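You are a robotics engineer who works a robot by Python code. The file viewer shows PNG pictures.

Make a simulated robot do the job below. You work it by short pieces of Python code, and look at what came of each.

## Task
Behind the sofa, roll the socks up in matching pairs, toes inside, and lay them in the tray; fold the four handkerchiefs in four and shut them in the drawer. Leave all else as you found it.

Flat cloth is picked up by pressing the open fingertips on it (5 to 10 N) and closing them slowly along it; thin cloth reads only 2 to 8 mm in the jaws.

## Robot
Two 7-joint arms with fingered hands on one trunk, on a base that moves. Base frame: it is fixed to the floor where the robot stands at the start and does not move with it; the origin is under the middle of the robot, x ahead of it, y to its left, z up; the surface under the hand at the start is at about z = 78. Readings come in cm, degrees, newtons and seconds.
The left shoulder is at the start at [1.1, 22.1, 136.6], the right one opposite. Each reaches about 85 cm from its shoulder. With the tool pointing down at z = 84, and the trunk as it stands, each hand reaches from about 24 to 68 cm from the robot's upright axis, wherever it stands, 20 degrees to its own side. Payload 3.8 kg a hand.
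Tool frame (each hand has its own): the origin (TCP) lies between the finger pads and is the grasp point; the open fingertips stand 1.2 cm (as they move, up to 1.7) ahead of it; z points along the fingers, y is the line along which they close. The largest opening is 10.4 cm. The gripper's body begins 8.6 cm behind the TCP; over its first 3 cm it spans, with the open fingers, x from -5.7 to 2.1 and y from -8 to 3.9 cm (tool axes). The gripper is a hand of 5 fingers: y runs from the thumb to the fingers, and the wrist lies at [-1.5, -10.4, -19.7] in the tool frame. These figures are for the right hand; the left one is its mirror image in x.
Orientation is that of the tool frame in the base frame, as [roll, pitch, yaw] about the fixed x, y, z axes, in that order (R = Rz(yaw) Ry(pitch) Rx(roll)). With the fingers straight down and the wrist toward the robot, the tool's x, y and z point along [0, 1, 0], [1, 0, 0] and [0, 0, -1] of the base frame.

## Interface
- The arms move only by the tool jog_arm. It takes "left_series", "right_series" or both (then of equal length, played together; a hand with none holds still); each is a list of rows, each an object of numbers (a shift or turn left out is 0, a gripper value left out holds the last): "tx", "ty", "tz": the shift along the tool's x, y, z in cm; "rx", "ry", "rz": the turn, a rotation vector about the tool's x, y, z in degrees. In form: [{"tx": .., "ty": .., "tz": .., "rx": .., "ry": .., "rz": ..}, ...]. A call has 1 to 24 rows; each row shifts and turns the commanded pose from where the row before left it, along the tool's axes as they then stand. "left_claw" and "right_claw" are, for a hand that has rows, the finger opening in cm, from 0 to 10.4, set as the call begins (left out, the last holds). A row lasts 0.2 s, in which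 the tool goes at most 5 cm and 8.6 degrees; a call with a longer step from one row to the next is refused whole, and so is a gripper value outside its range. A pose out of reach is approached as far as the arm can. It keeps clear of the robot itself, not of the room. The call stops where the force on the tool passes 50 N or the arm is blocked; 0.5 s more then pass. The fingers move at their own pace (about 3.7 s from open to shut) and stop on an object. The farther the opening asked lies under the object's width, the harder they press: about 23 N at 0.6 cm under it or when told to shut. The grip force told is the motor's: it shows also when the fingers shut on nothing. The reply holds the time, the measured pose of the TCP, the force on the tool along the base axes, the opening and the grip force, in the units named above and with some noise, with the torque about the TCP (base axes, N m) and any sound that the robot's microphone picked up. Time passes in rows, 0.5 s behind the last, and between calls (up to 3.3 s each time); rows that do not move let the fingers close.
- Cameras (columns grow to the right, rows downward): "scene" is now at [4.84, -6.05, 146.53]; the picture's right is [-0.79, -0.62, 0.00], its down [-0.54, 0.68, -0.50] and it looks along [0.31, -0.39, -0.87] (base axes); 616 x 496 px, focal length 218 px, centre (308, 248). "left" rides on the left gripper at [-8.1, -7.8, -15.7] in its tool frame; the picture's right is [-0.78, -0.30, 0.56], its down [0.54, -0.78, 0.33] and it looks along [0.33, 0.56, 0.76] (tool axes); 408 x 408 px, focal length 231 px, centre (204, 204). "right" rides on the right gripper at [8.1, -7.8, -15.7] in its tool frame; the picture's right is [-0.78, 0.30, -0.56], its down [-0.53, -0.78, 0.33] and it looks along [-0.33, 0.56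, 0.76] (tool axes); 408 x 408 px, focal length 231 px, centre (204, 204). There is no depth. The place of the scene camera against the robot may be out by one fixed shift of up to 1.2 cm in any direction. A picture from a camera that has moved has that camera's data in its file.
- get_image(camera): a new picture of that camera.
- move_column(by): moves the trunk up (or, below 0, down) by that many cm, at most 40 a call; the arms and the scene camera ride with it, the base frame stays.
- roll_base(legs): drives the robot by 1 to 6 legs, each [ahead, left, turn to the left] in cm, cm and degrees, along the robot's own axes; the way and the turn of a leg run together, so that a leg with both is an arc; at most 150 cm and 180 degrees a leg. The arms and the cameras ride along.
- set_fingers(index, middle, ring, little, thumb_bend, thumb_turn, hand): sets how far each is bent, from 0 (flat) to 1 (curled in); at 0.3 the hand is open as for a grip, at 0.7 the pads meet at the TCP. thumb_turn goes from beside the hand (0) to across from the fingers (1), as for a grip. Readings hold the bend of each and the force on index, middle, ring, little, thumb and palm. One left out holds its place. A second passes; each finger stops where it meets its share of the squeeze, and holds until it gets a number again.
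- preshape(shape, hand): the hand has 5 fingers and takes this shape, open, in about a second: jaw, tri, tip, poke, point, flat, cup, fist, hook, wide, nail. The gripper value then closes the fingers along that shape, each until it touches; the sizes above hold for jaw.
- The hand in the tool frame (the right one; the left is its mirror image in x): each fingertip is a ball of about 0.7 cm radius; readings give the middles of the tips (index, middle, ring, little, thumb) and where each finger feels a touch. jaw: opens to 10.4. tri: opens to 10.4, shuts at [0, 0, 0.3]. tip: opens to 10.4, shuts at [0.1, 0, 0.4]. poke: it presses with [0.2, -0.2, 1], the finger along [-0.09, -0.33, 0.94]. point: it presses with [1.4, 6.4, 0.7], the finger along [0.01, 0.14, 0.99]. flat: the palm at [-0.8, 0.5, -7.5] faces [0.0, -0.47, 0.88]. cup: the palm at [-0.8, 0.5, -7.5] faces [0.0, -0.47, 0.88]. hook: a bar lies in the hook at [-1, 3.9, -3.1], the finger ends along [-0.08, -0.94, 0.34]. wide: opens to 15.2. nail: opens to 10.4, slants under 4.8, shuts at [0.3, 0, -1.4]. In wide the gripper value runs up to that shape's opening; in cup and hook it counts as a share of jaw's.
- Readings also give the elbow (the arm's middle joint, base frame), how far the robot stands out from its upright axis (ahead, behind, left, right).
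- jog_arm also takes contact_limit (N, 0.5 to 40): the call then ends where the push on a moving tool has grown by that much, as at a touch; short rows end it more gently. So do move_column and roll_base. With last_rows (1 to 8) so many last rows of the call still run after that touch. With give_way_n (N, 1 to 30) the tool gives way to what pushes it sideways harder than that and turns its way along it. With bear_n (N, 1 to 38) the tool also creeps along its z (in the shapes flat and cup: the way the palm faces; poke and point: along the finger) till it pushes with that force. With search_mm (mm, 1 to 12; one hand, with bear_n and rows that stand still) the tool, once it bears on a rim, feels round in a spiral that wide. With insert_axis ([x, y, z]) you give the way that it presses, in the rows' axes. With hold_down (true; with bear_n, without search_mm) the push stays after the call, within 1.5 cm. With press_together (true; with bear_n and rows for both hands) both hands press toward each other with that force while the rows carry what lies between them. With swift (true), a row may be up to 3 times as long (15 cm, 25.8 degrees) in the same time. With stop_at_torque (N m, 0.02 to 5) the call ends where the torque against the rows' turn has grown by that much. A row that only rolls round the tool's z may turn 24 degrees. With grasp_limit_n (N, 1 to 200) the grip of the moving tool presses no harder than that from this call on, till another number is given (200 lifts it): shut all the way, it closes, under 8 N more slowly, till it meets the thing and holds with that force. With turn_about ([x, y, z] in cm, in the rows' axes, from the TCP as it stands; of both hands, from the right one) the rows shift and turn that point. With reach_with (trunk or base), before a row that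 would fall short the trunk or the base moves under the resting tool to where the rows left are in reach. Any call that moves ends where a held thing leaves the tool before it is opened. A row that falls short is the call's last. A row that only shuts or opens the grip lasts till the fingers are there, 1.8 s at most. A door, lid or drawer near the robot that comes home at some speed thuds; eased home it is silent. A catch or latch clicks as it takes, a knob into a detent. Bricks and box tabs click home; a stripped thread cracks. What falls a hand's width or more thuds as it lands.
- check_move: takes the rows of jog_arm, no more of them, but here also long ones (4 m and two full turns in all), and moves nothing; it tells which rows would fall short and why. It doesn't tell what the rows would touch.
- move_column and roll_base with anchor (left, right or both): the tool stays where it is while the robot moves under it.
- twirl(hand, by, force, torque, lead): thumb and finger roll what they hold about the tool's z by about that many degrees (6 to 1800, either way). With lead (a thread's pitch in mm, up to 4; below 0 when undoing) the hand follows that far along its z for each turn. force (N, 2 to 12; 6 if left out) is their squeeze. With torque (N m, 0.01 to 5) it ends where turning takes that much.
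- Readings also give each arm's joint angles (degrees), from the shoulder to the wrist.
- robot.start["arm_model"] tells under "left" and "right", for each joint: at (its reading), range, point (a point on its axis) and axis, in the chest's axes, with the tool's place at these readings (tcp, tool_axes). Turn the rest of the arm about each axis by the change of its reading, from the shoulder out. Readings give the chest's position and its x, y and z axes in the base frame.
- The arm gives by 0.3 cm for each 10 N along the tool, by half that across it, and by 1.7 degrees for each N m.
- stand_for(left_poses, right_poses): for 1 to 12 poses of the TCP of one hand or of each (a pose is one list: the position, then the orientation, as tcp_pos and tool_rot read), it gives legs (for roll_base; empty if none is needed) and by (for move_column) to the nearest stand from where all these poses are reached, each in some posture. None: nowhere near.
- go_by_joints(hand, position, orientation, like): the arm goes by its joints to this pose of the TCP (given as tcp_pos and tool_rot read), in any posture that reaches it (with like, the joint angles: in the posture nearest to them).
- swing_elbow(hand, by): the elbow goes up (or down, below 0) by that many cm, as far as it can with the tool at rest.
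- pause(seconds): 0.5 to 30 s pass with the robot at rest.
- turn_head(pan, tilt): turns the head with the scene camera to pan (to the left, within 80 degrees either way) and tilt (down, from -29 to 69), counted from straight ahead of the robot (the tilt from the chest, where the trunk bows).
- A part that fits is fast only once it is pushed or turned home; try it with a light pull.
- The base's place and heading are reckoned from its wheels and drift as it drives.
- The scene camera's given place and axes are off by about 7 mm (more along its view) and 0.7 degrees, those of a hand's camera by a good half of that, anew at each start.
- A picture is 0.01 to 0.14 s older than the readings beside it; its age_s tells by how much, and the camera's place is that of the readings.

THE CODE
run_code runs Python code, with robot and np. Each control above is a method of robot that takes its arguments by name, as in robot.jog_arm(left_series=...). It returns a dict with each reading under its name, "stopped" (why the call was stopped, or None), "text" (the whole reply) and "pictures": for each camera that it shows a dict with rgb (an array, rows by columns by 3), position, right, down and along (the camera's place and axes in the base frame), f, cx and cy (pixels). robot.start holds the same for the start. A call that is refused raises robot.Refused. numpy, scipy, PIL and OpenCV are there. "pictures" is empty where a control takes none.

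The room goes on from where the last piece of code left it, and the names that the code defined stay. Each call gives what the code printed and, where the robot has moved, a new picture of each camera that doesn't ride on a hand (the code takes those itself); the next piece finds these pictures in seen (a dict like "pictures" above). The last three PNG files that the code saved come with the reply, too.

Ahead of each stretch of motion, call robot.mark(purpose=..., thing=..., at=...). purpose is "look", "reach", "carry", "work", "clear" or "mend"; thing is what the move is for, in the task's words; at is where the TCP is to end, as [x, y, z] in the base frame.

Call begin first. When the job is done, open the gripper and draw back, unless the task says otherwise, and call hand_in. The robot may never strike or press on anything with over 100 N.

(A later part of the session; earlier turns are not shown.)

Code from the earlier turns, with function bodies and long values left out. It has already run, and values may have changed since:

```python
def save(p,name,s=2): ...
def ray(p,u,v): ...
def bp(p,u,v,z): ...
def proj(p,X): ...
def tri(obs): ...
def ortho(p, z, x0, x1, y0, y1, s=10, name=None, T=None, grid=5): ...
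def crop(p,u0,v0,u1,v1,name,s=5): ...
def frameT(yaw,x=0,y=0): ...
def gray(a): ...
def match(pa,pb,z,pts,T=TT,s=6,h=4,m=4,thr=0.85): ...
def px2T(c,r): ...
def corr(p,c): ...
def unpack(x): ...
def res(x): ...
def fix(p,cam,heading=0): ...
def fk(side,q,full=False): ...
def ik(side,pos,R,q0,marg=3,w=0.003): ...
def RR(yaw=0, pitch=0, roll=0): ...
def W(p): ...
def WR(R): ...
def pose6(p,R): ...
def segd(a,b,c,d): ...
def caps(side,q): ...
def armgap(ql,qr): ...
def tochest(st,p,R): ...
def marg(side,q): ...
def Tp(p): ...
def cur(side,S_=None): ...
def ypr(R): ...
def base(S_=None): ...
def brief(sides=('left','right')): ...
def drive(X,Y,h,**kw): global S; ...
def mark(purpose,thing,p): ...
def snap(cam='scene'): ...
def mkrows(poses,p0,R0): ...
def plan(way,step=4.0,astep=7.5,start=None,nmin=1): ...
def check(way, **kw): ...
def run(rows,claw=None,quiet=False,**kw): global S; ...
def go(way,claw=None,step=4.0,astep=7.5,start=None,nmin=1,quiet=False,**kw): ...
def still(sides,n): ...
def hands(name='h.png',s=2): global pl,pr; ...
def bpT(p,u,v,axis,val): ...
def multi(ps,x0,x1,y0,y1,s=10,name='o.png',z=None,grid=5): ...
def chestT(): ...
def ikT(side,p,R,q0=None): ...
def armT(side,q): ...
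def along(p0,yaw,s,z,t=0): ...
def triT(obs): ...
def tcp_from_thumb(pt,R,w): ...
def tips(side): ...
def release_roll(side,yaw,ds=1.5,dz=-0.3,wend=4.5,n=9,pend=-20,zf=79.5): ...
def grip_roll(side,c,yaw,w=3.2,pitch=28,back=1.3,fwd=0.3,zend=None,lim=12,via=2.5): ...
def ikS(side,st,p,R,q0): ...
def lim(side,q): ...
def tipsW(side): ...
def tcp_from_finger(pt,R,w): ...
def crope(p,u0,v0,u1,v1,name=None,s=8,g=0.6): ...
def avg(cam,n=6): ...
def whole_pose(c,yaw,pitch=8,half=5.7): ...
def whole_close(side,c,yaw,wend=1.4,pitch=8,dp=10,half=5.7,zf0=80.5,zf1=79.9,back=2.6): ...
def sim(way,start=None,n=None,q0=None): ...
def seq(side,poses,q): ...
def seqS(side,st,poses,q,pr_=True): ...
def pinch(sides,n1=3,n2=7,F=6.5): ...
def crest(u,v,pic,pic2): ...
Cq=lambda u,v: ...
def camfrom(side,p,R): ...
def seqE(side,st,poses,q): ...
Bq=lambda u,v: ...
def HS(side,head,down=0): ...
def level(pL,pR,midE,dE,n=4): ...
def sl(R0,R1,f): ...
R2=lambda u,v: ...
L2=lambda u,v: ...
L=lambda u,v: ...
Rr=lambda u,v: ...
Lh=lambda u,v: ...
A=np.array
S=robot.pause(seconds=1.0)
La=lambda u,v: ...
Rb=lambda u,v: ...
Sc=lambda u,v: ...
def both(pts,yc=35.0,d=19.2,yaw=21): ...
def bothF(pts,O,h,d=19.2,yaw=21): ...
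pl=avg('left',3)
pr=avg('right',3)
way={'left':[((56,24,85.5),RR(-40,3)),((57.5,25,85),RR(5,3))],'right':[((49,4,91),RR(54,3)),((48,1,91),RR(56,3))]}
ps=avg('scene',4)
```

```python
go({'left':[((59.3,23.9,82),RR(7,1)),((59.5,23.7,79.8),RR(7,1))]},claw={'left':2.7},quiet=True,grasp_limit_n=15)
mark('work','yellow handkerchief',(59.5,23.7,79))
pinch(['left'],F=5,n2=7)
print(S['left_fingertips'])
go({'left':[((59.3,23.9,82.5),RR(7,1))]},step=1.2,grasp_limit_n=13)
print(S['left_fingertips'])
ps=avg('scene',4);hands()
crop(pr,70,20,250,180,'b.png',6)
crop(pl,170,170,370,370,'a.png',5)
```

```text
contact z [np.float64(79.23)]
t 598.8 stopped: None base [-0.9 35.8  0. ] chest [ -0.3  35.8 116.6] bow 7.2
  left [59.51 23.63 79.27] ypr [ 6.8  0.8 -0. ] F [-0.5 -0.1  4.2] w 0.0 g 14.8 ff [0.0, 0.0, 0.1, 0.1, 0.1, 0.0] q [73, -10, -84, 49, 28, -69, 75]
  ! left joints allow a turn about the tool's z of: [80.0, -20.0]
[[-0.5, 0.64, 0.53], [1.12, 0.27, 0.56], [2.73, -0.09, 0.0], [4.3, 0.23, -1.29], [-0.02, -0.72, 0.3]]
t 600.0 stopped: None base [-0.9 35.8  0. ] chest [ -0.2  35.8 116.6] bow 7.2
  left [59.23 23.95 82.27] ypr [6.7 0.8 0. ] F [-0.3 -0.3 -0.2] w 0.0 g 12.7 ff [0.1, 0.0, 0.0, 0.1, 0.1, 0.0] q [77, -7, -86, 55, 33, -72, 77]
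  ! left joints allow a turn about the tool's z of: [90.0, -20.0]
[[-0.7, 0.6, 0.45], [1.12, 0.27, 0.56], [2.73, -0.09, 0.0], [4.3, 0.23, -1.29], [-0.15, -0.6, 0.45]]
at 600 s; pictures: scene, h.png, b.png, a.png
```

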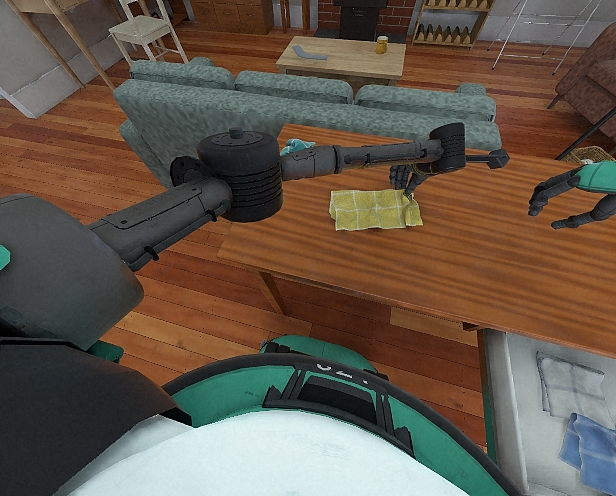

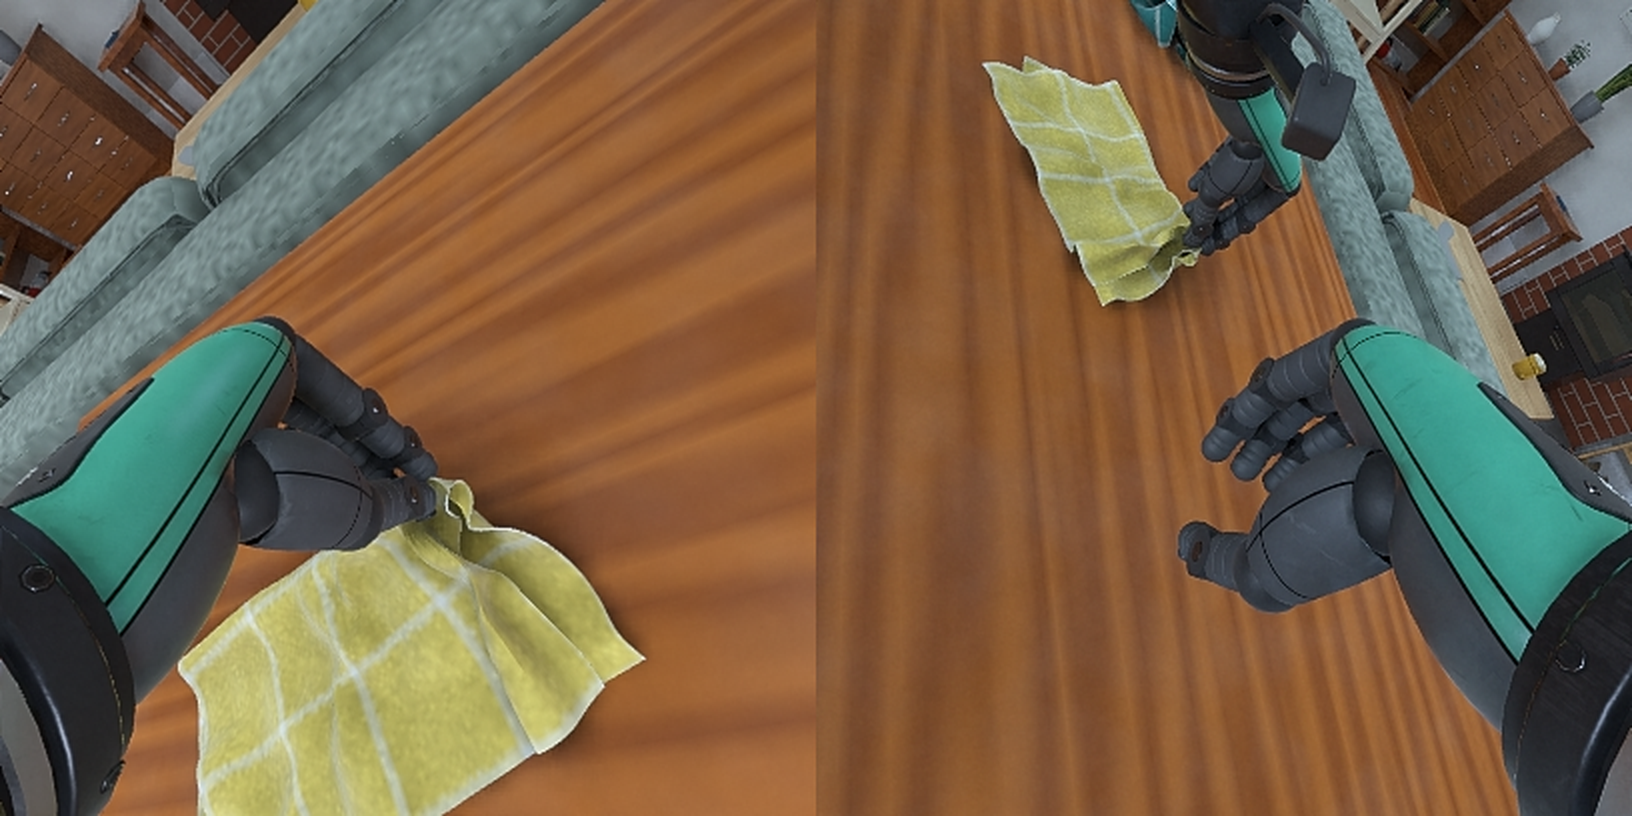

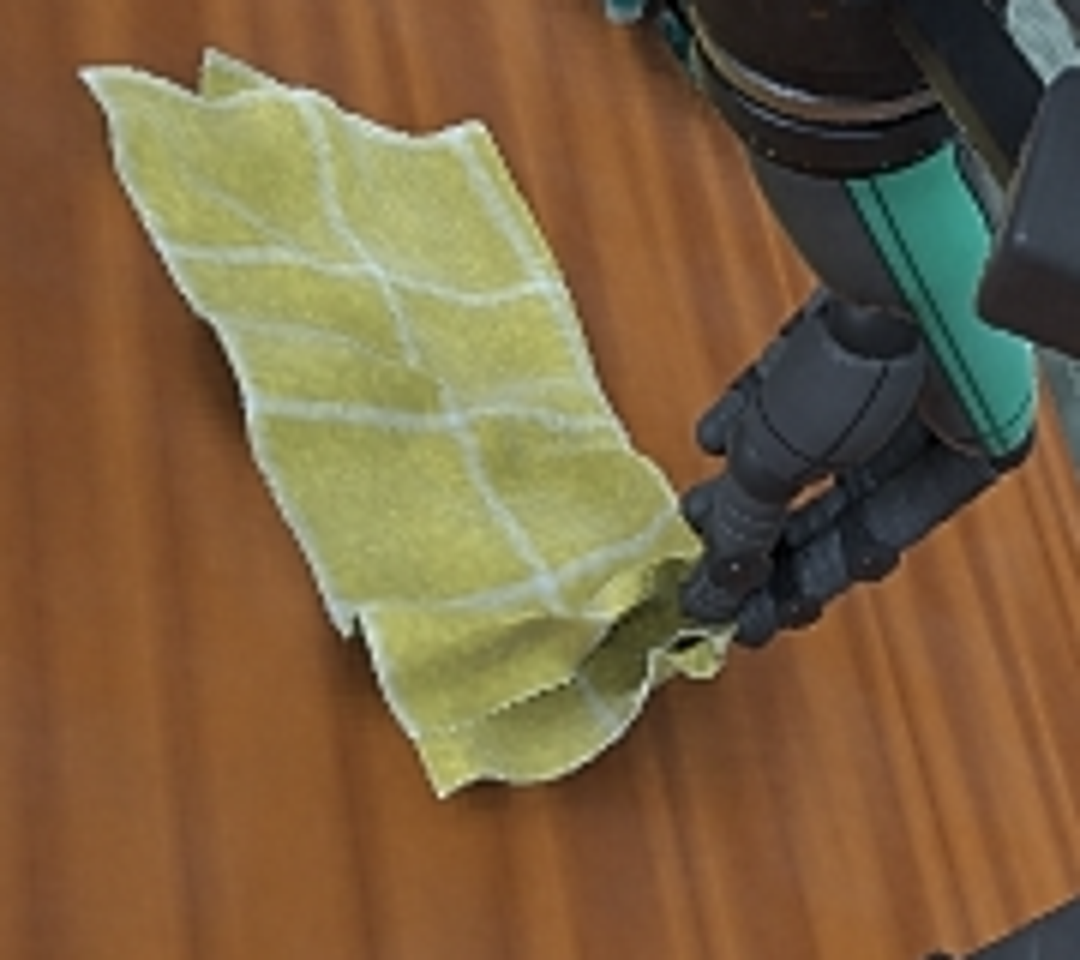

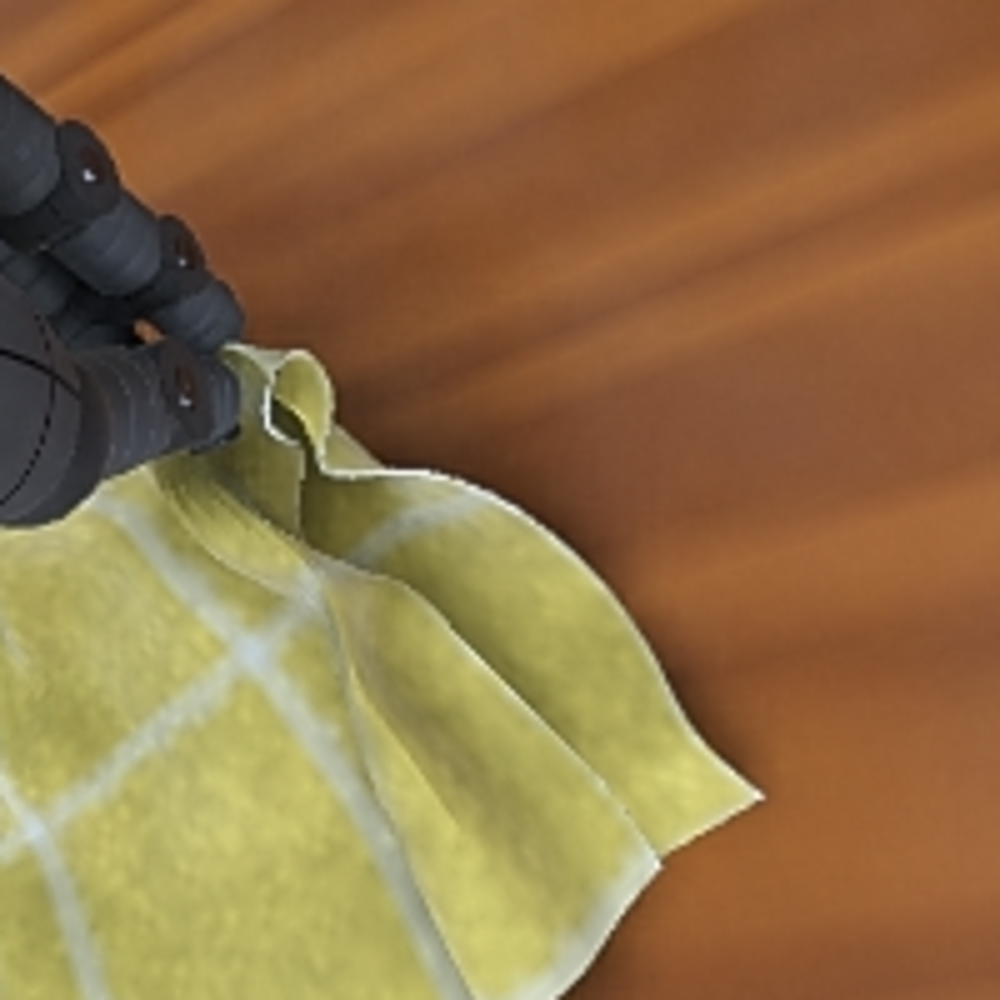

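```python
RLh=RR(-10,15,-38);H=HS('right',75,20)
way={'left':[((57,28,92),RR(3,5,-10)),((54,35,102),RR(-4,10,-25)),((52,41,109),RLh)],
     'right':[((49,4,94),RR(18,12,12)),((49,12,97),sl(RR(18,12,12),H,0.5)),((49,22,100),H)]}
Q=sim(way,n=2)
```

```text
0 l [59. 24. 84.] e0.0 20j2 [ 78  -3 -85  62  33 -73  78] r [48.  1. 92.] e0.0 45j4 [ 51  82 -49  99 113 -53 -45] gap 10.1
 2 l [58. 26. 87.] e0.0 28j2 [ 79   5 -83  75  33 -75  80] r [49.  2. 93.] e0.0 39j4 [ 49  86 -50 105 112 -42 -29] gap 12.9
 4 l [57. 28. 91.] e0.0 36j2 [ 80  13 -80  87  34 -76  81] r [49.  4. 94.] e0.0 32j4 [ 48  90 -51 112 101 -32  -4] gap 15.7
 6 l [56. 30. 96.] e0.0 43j6 [ 80  24 -76  99  37 -72  79] r [49.  6. 95.] e0.0 30j4 [ 48  91 -52 114 105 -27   6] gap 18.2
 8 l [ 54.  34. 101.] e0.0 34j4 [ 79  36 -70 110  44 -66  76] r [49. 11. 97.] e0.0 27j4 [ 47  90 -52 117 106 -21  18] gap 20.8
10 l [ 53.  37. 104.] e0.0 29j4 [ 78  45 -64 115  52 -59  71] r [49. 15. 98.] e0.0 23j4 [ 47  88 -54 121  98 -14  39] gap 20.5
12 l [ 52.  40. 108.] e0.0 26j4 [ 76  54 -60 118  63 -50  64] r [49. 20. 99.] e0.0 19j4 [ 33  82 -41 125  57 -10  90] gap 19.5
13 l [ 52.  41. 109.] e0.0 26j4 [ 75  57 -58 118  69 -46  59] r [ 49.  22. 100.] e0.0 17j4 [ 19  74 -27 127  43 -15 104] gap 18.8
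at 600 s; pictures: none, as the robot has not moved
```

```python
way['right']=[((49,3,94),RR(48,5,3)),((50,8,97),RR(42,8,9)),((51,14,100),RR(36,10,16))]
mark('work','yellow handkerchief',(52,41,109))
go(way,step=2.8,claw={'right':4.0})
S=robot.pause(seconds=0.8)
print(S['left_fingertips'])
ps=avg('scene',6);hands()
crop(ps,310,0,470,200,'c.png',5)
```

```text
t 603.5 stopped: None base [-0.9 35.8  0. ] chest [ -0.2  35.8 116.6] bow 7.2
  left [ 51.9   40.92 109.  ] ypr [ -9.7  14.9 -37.8] F [-0.7 -0.7  0. ] w 0.0 g 13.0 ff [0.0, 0.1, 0.1, 0.0, 0.0, 0.0] q [75, 57, -57, 118, 68, -47, 60]
  right [51.1  14.05 99.92] ypr [36.3  9.9 15.9] F [-0.  -0.5  0. ] w 3.92 g 0.0 ff [0.0, 0.0, 0.0, 0.1, 0.0, 0.1] q [61, 69, -47, 105, 102, -56, -7]
  ! left joints allow a turn about the tool's z of: [200.0, -140.0]
  ! right joints allow a turn about the tool's z of: [200.0, -150.0]
[[-0.7, 0.6, 0.45], [1.12, 0.27, 0.56], [2.73, -0.09, 0.0], [4.3, 0.23, -1.29], [-0.15, -0.6, 0.45]]
at 606 s; pictures: scene, h.png, c.png
```

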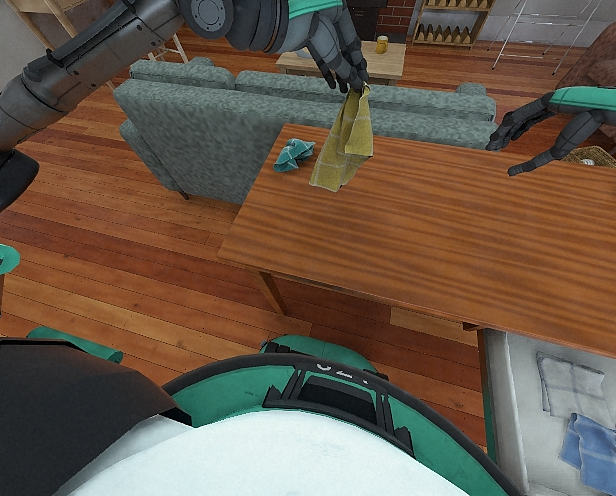

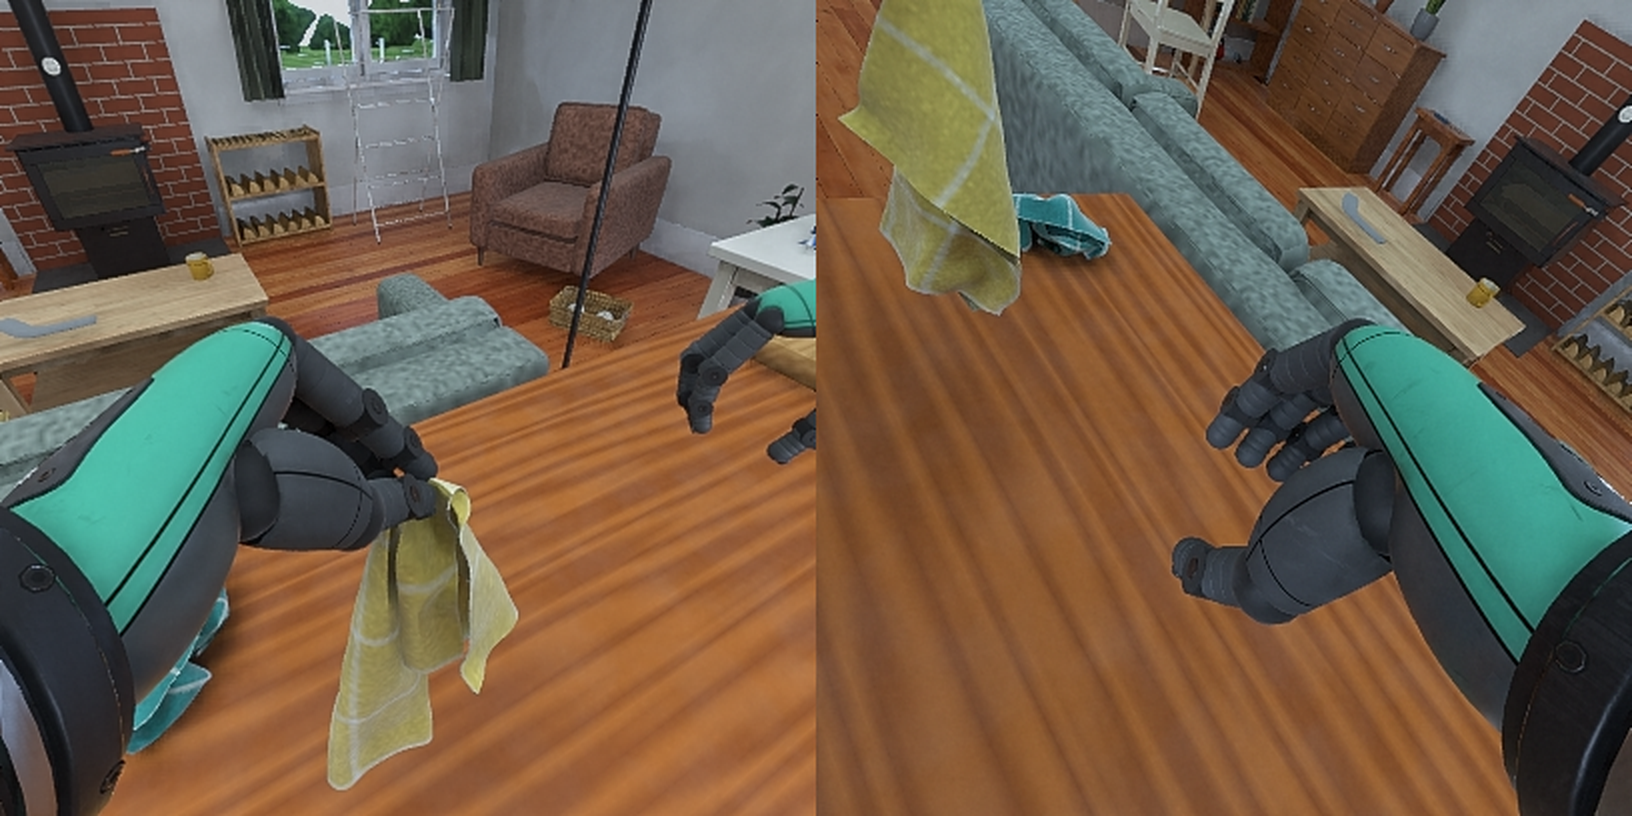

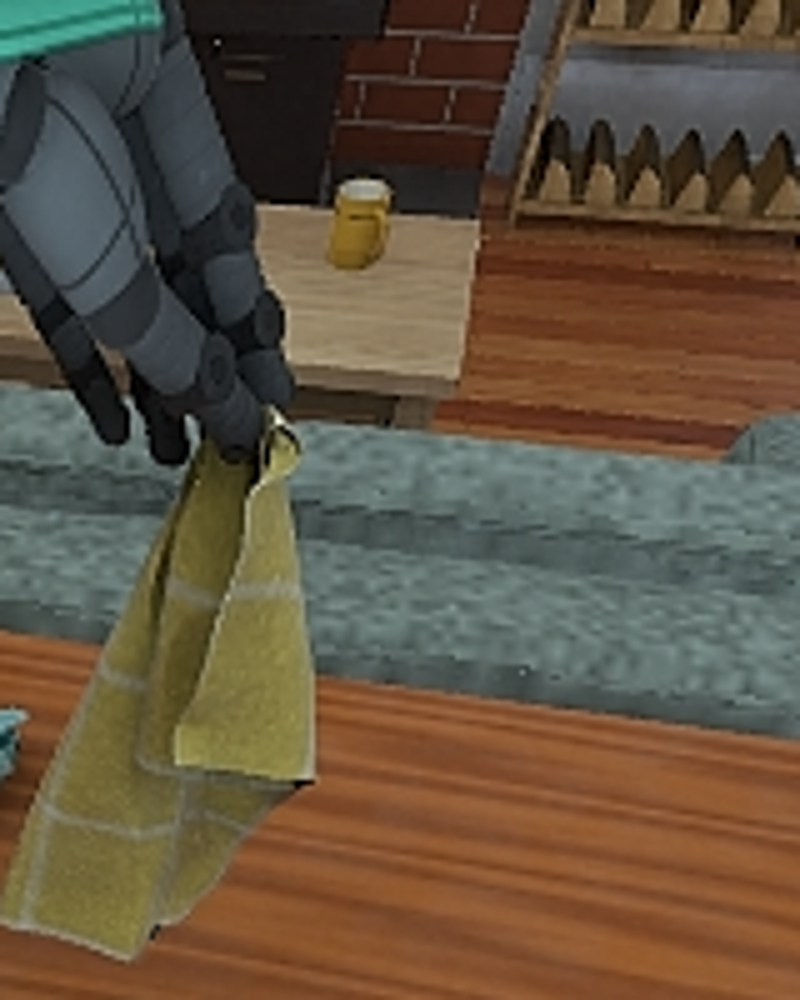

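```python
ps=avg('scene',10);pl=avg('left',4);pr=avg('right',4)
crop(pl,150,225,280,405,'a.png',7)
crop(pr,0,0,130,170,'b.png',7)
crop(ps,305,75,385,200,'c.png',9)
```

```text
at 606 s; pictures: a.png, b.png, c.png
```

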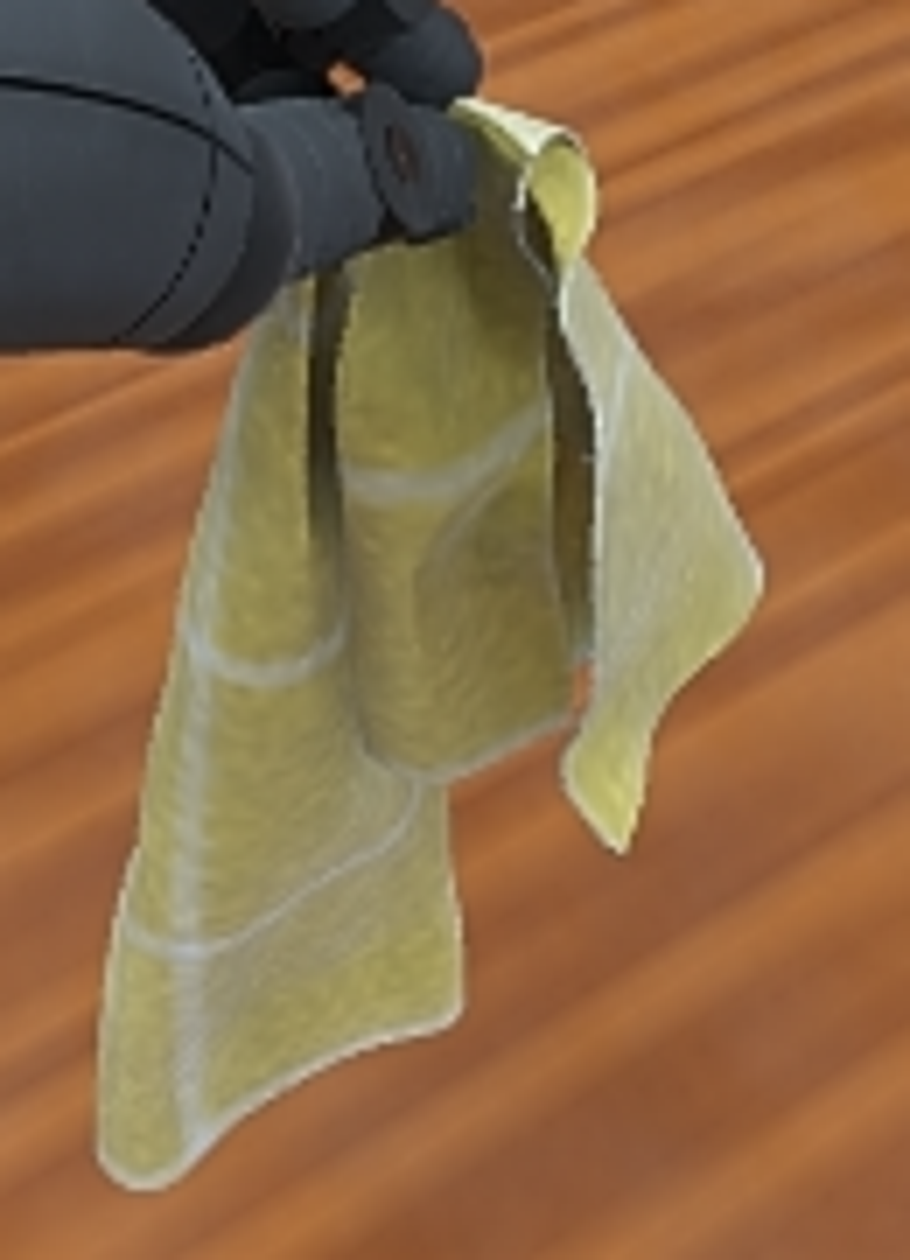

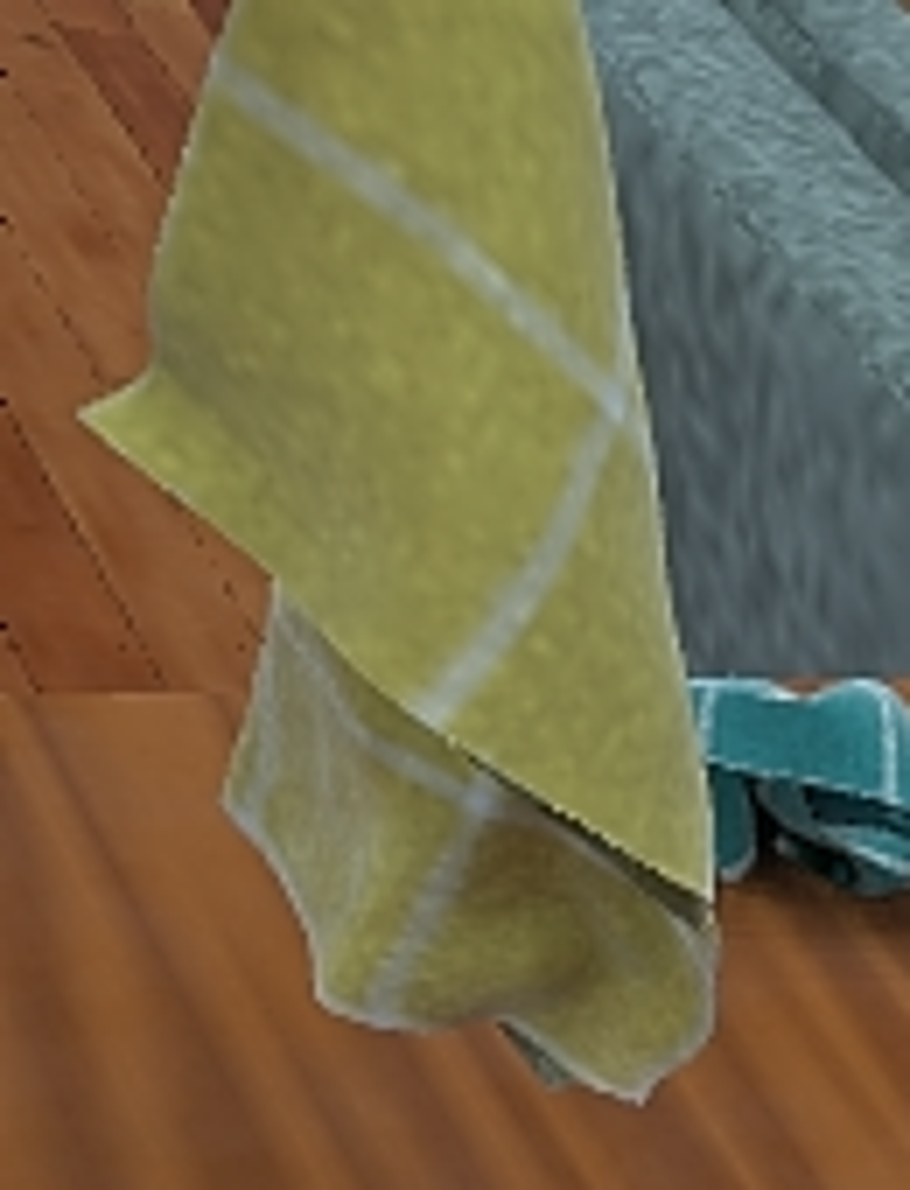

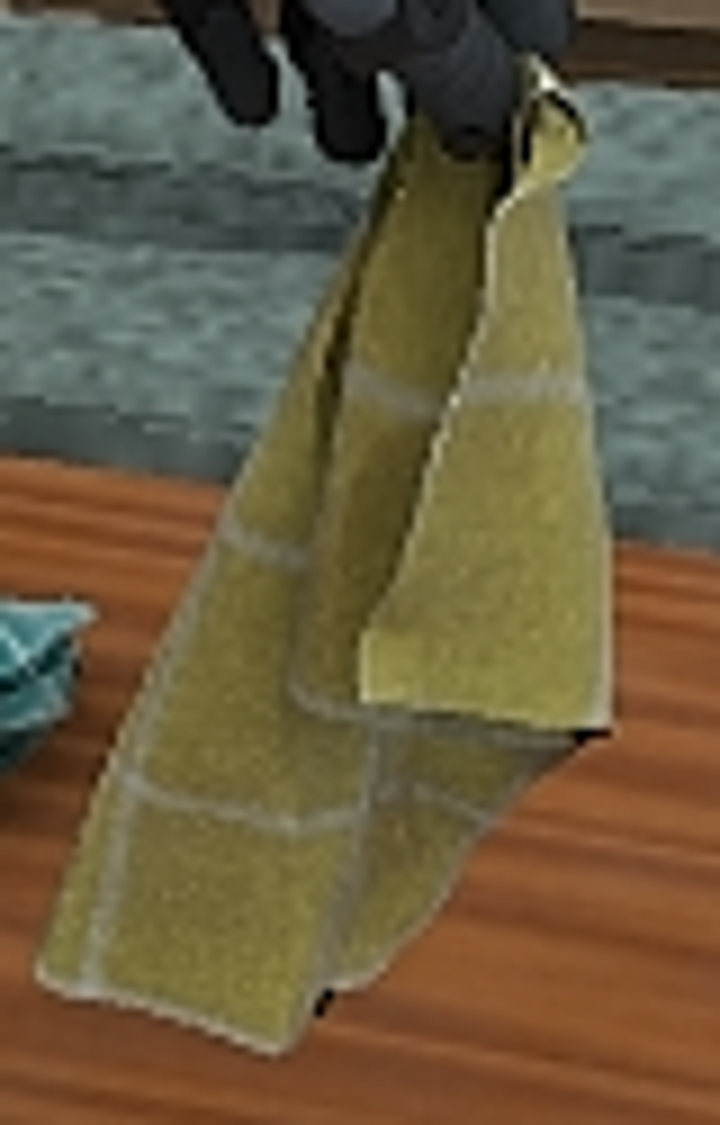

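```python
La=lambda u,v:(pl,150+u/7,225+v/7)
Rb=lambda u,v:(pr,u/7,v/7)
Sc=lambda u,v:(ps,305+u/9,75+v/9)
for n,o in dict(B=[La(622,852),Rb(80,412),Sc(365,702)],Bkink=[La(565,765),Rb(152,372),Sc(362,635)],Bq=[La(600,440),Rb(222,68),Sc(462,385)],Bflute=[La(763,580),Rb(710,905),Sc(610,732)],Bqq=[La(628,350),Rb(622,405),Sc(585,388)],
   A=[La(572,715),Sc(580,738)],Aflute=[La(372,755),Sc(292,690)],Aq=[La(342,472),Sc(345,378)],Aq2=[La(545,408),Sc(440,410)],Abot=[La(440,785),Sc(345,718)],
   foldend=[La(190,1160),Sc(90,992),Rb(228,800)],e2=[La(455,1022),Sc(278,1052),Rb(325,1000)]).items(): print(n,*triT(o))
for z in (96,97,98,99): print(z,bpT(*La(572,715),2,z).round(1))
```

```text
B [ 45.88  40.73 100.18] 6.0
Bkink [ 46.93  41.   100.79] 6.0
Bq [ 48.22  39.88 105.3 ] 9.6
Bflute [51.29 34.98 95.48] 9.9
Bqq [ 51.61  37.55 102.81] 4.2
A [49.75 37.74 96.21] 9.1
Aflute [49.94 42.63 96.94] 2.2
Aq [ 50.93  42.33 103.41] 2.8
Aq2 [ 49.95  40.   103.91] 6.7
Abot [49.22 41.6  96.85] 0.2
foldend [48.1  47.06 88.81] 5.7
e2 [48.11 41.96 87.68] 4.1
96 [49.4 39.1 96. ]
97 [49.1 39.3 97. ]
98 [48.8 39.6 98. ]
99 [48.4 39.8 99. ]
at 606 s; pictures: none, as the robot has not moved
```

```python
RLh2=RR(-118,5,-8);H2=HS('right',115,25)
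way={'left':[((49,39,109.5),RR(-50,12,-28)),((46,37,110),RR(-90,8,-16)),((44,36,110),RLh2)],
     'right':[((51,14,97),RR(32,8,30)),((51,16,94),RR(28,4,48)),((52,20,93),H2)]}
Q=sim(way,n=2)
print(ypr(H2))
q=seq('right',[(A([50,31,90.5]),H2),(A([54,31,93]),RR(45,0,35)),(A([57.5,29,95]),RR(68,0,0)),(A([58,30,80]),RR(68,-8,0))],Q['right'])
ql=seq('left',[(A([40,36,102.]),RR(-112,5,-4)),(A([38,36,95.]),RR(-110,5,0)),(A([41,44,80.]),RR(-110,28,0))],Q['left']);print(armgap(ql,q))
```

```text
0 l [ 51.  41. 109.] e0.0 29j4 [ 75  56 -57 115  78 -47  47] r [51. 14. 99.] e0.0 40j4 [ 60  69 -47 104 104 -56  -7] gap 23.9
 2 l [ 50.  40. 109.] e0.0 36j4 [ 76  51 -54 108  94 -53  25] r [51. 14. 98.] e0.0 43j4 [ 58  68 -46 101 108 -56  -9] gap 23.6
 4 l [ 49.  39. 109.] e0.0 44j4 [ 78  45 -53 100 104 -63   8] r [51. 14. 97.] e0.0 46j4 [ 56  67 -46  98 112 -56 -10] gap 23.3
 6 l [ 48.  38. 110.] e0.0 43j6 [ 80  39 -53  93 109 -72  -6] r [51. 14. 96.] e0.0 48j5 [ 54  66 -46  94 116 -57 -11] gap 22.8
 8 l [ 47.  38. 110.] e0.0 34j6 [ 83  34 -53  87 112 -81 -18] r [51. 15. 95.] e0.0 44j5 [ 53  63 -46  91 120 -58 -11] gap 22.1
10 l [ 46.  37. 110.] e0.0 25j6 [ 86  28 -54  81 114 -90 -29] r [51. 16. 94.] e0.0 40j5 [ 51  61 -46  88 124 -59 -10] gap 21.2
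12 l [ 45.  36. 110.] e0.0 19j6 [ 87  23 -55  78 115 -96 -40] r [51. 18. 93.] e0.0 36j5 [ 50  57 -46  84 128 -59  -9] gap 20.2
14 l [ 44.  36. 110.] e0.0 12j6 [  89   19  -56   75  116 -103  -51] r [52. 20. 93.] e0.0 32j5 [ 49  52 -46  79 132 -59  -7] gap 19.1
14 l [ 44.  36. 110.] e0.0 12j6 [  89   19  -56   75  116 -103  -51] r [52. 20. 93.] e0.0 32j5 [ 49  52 -46  79 132 -59  -7] gap 19.1
[25. -0. 65.]
  right [50.  31.  90.5] [25. -0. 65.] e 0.0 [ 48  46 -53  89 123 -45   1] 41j5 elbow [ 20.  -6. 101.]
  right [54 31 93] [45.  0. 35.] e 0.0 [ 71  36 -63  77 106 -64  -6] 51j6 elbow [ 27.  -1. 106.]
  right [57.5 29.  95. ] [68. -0.  0.] e 0.0 [ 81  34 -68  80  91 -67 -29] 48j6 elbow [ 29.  -1. 110.]
  right [58 30 80] [68. -8. -0.] e 0.0 [ 73  24 -76  65  85 -59 -35] 47j2 elbow [ 29.   4. 105.]
  left [ 40.  36. 102.] [-112.    5.   -4.] e 0.0 [ 76  31 -57  98 109 -88 -45] 27j6 elbow [ 29.  71. 108.]
  left [38. 36. 95.] [-110.    5.    0.] e 0.0 [ 67  37 -60 108 101 -78 -47] 36j4 elbow [ 26.  73. 105.]
  left [41. 44. 80.] [-110.   28.    0.] e 0.0 [ 43  40 -50  82 117 -79 -92] 36j6 elbow [19. 75. 98.]
13.407095466697267
at 606 s; pictures: none, as the robot has not moved
```

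```python
RLh2=RR(-112,3,-8);H2=HS('right',110,25)
way={'left':[((49,39,109.5),RR(-50,12,-28)),((46,37,110),RR(-88,7,-16)),((44,36,110),RLh2)],
     'right':[((51,14,97),RR(30,8,30)),((51,16,94),RR(25,4,48)),((52,19,93),H2)]}
mark('work','yellow handkerchief',(44,36,110))
go(way,astep=6.5,claw={'right':3.4})
S=robot.pause(seconds=1.0)
ps=avg('scene',8);hands()
crop(ps,320,60,480,240,'c.png',6)
```

```text
t 609.2 stopped: None base [-0.9 35.8  0. ] chest [ -0.2  35.7 116.7] bow 7.2
  left [ 44.01  36.04 109.96] ypr [-112.3    3.1   -8. ] F [-0.1 -0.3  0. ] w 0.0 g 12.5 ff [0.0, 0.0, 0.1, 0.1, 0.0, 0.1] q [90, 22, -57, 79, 115, -99, -46]
  right [52.04 19.05 93.01] ypr [19.8 -0.  65.1] F [ 0.1 -1.   0.1] w 3.26 g 0.1 ff [0.0, 0.0, 0.0, 0.1, 0.0, 0.0] q [46, 56, -46, 84, 133, -53, -6]
  ! left joints allow a turn about the tool's z of: [50.0, -220.0]
  ! right joints allow a turn about the tool's z of: [140.0, -70.0]
at 617 s; pictures: scene, h.png, c.png
```

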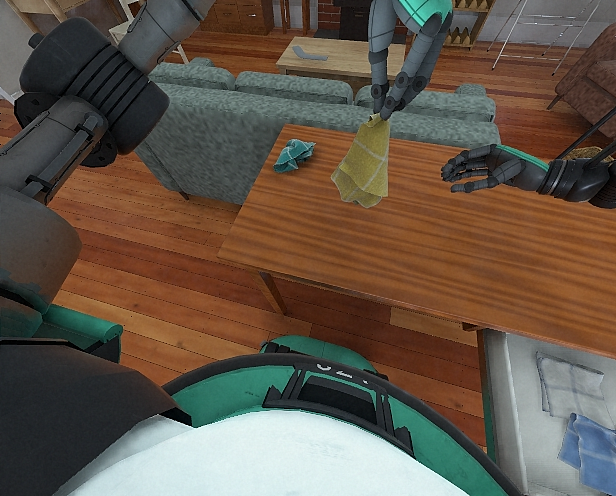

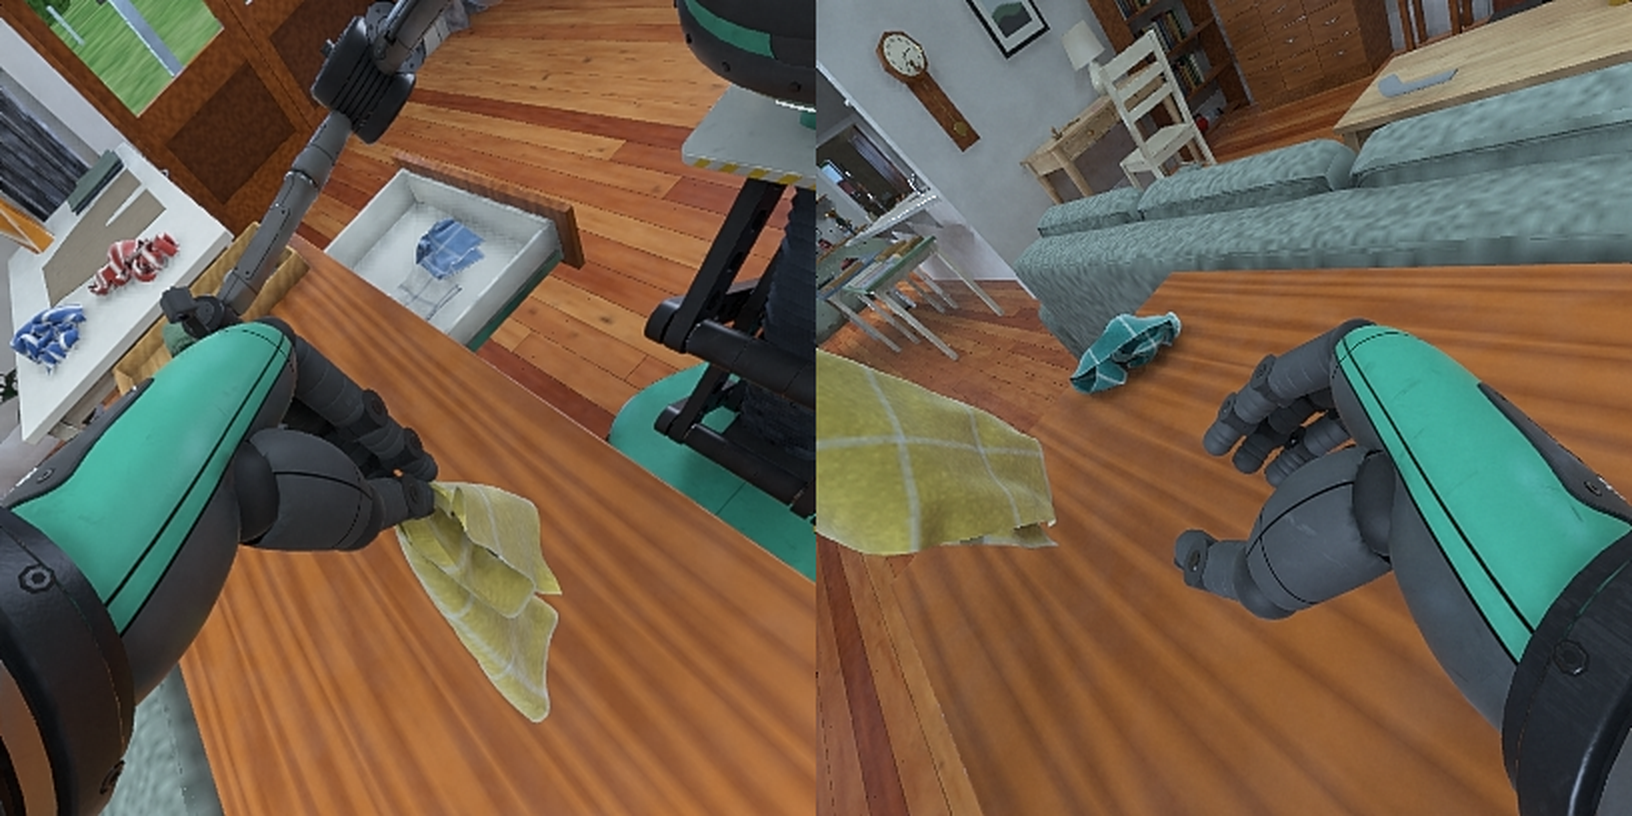

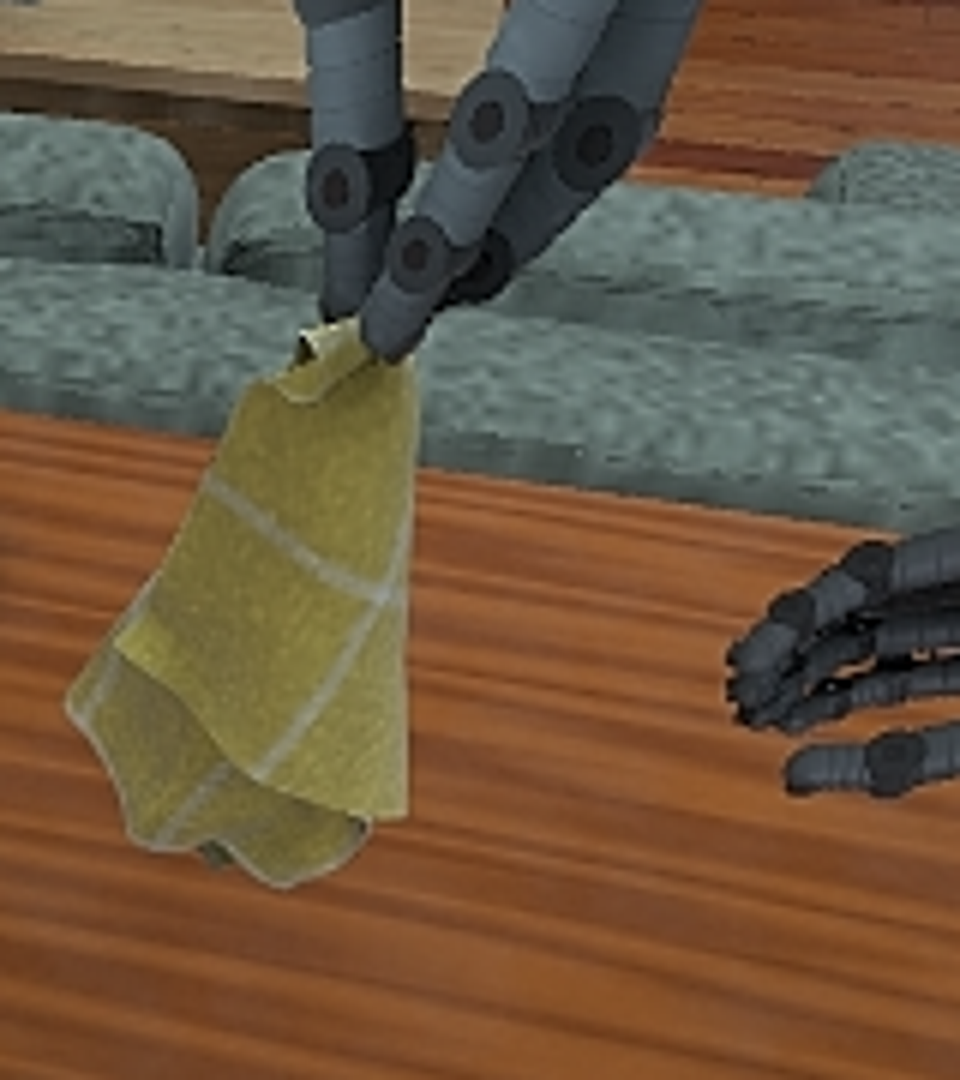

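```python
ps=avg('scene',10);pl=avg('left',4);pr=avg('right',4)
crop(pl,185,225,300,375,'a.png',7)
crop(pr,0,160,140,300,'b.png',7)
crop(ps,320,105,400,215,'c.png',9)
```

```text
at 631 s; pictures: a.png, b.png, c.png
```

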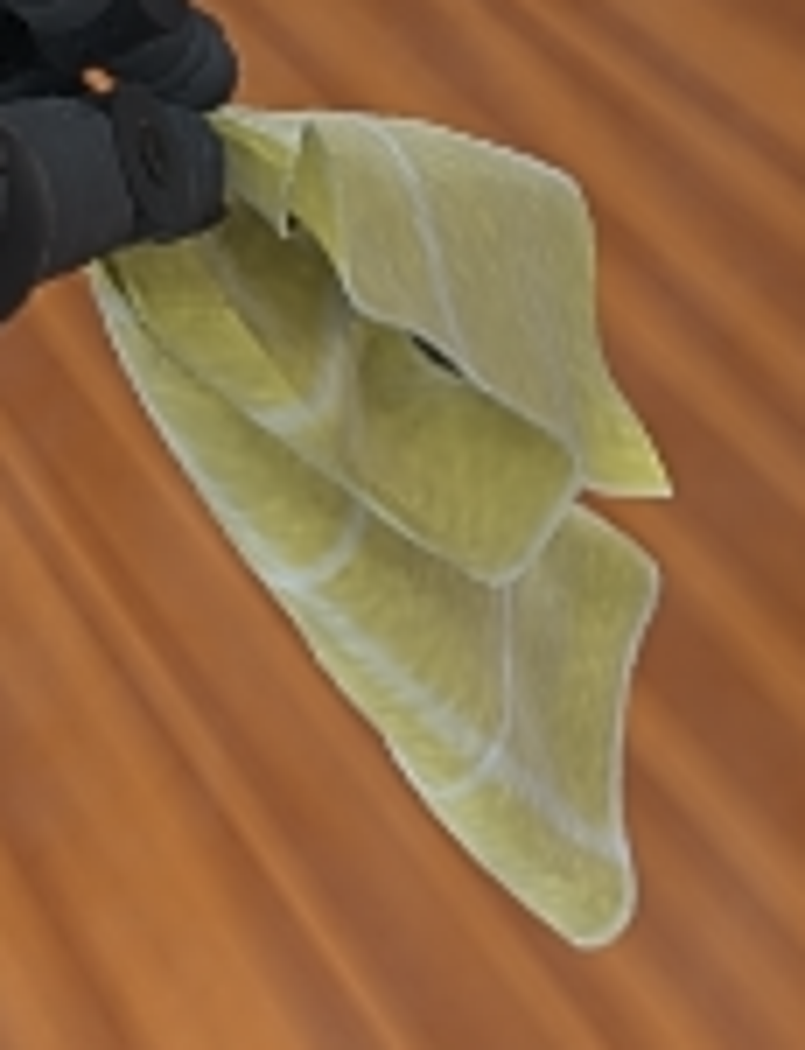

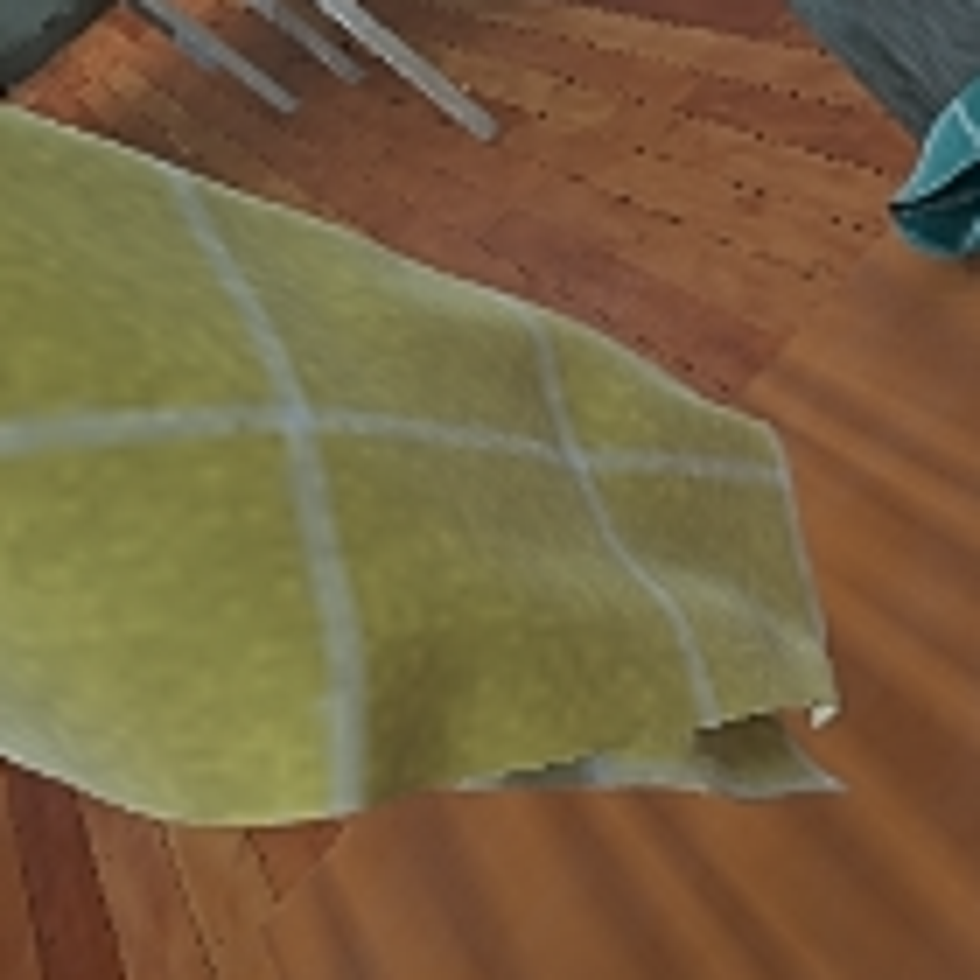

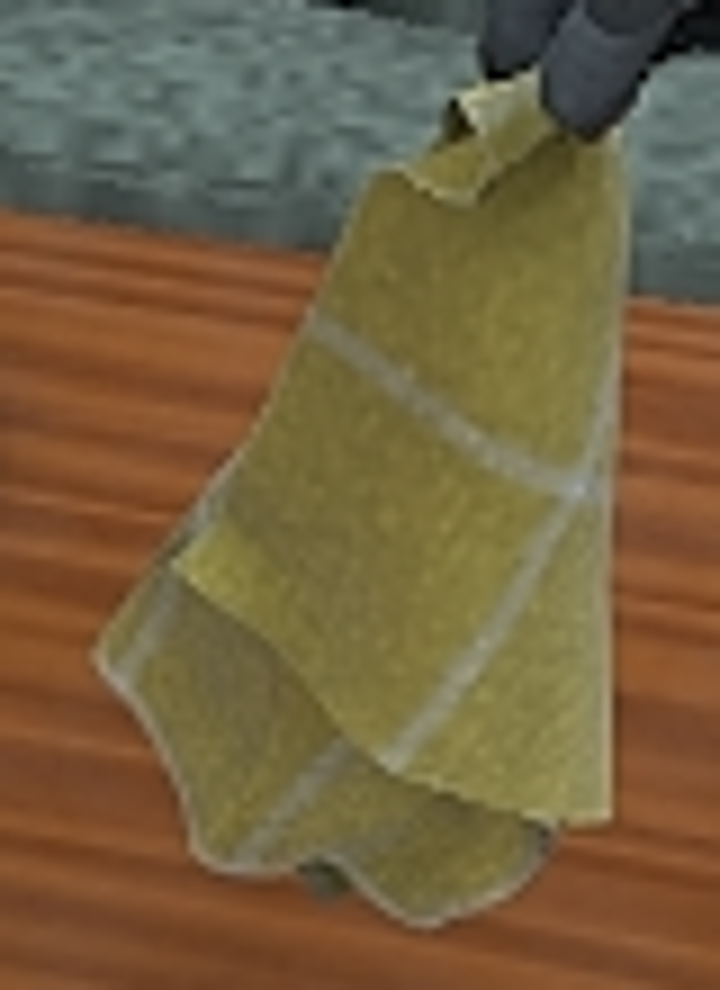

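```python
La=lambda u,v:(pl,185+u/7,225+v/7)
Rb=lambda u,v:(pr,u/7,160+v/7)
Sc=lambda u,v:(ps,320+u/9,105+v/9)
for n,o in dict(mline_end=[La(620,865),Sc(122,685)],tip=[La(597,946),Sc(95,657)],e2=[La(657,575),Sc(215,865)],Bc=[La(670,495),Sc(175,570)],cA=[Rb(845,790),Sc(420,925)],cB=[Rb(818,722),Sc(322,892)]).items(): print(n,*triT(o))
for z in (87,88,89,90): print(z,bpT(*Rb(772,425),2,z).round(1),bpT(*Rb(785,470),2,z).round(1))
```

```text
mline_end [48.83 42.66 90.2 ] 2.0
tip [50.14 43.4  89.8 ] 3.6
e2 [44.67 39.49 88.94] 1.2
Bc [42.89 41.04 99.29] 2.9
cA [45.8  34.35 86.7 ] 0.0
cB [46.4  36.9  86.51] 0.4
87 [50.9 46.2 87. ] [50.2 44.1 87. ]
88 [50.8 44.2 88. ] [50.1 42.3 88. ]
89 [50.7 42.2 89. ] [50.  40.4 89. ]
90 [50.6 40.2 90. ] [49.9 38.5 90. ]
at 631 s; pictures: none, as the robot has not moved
```

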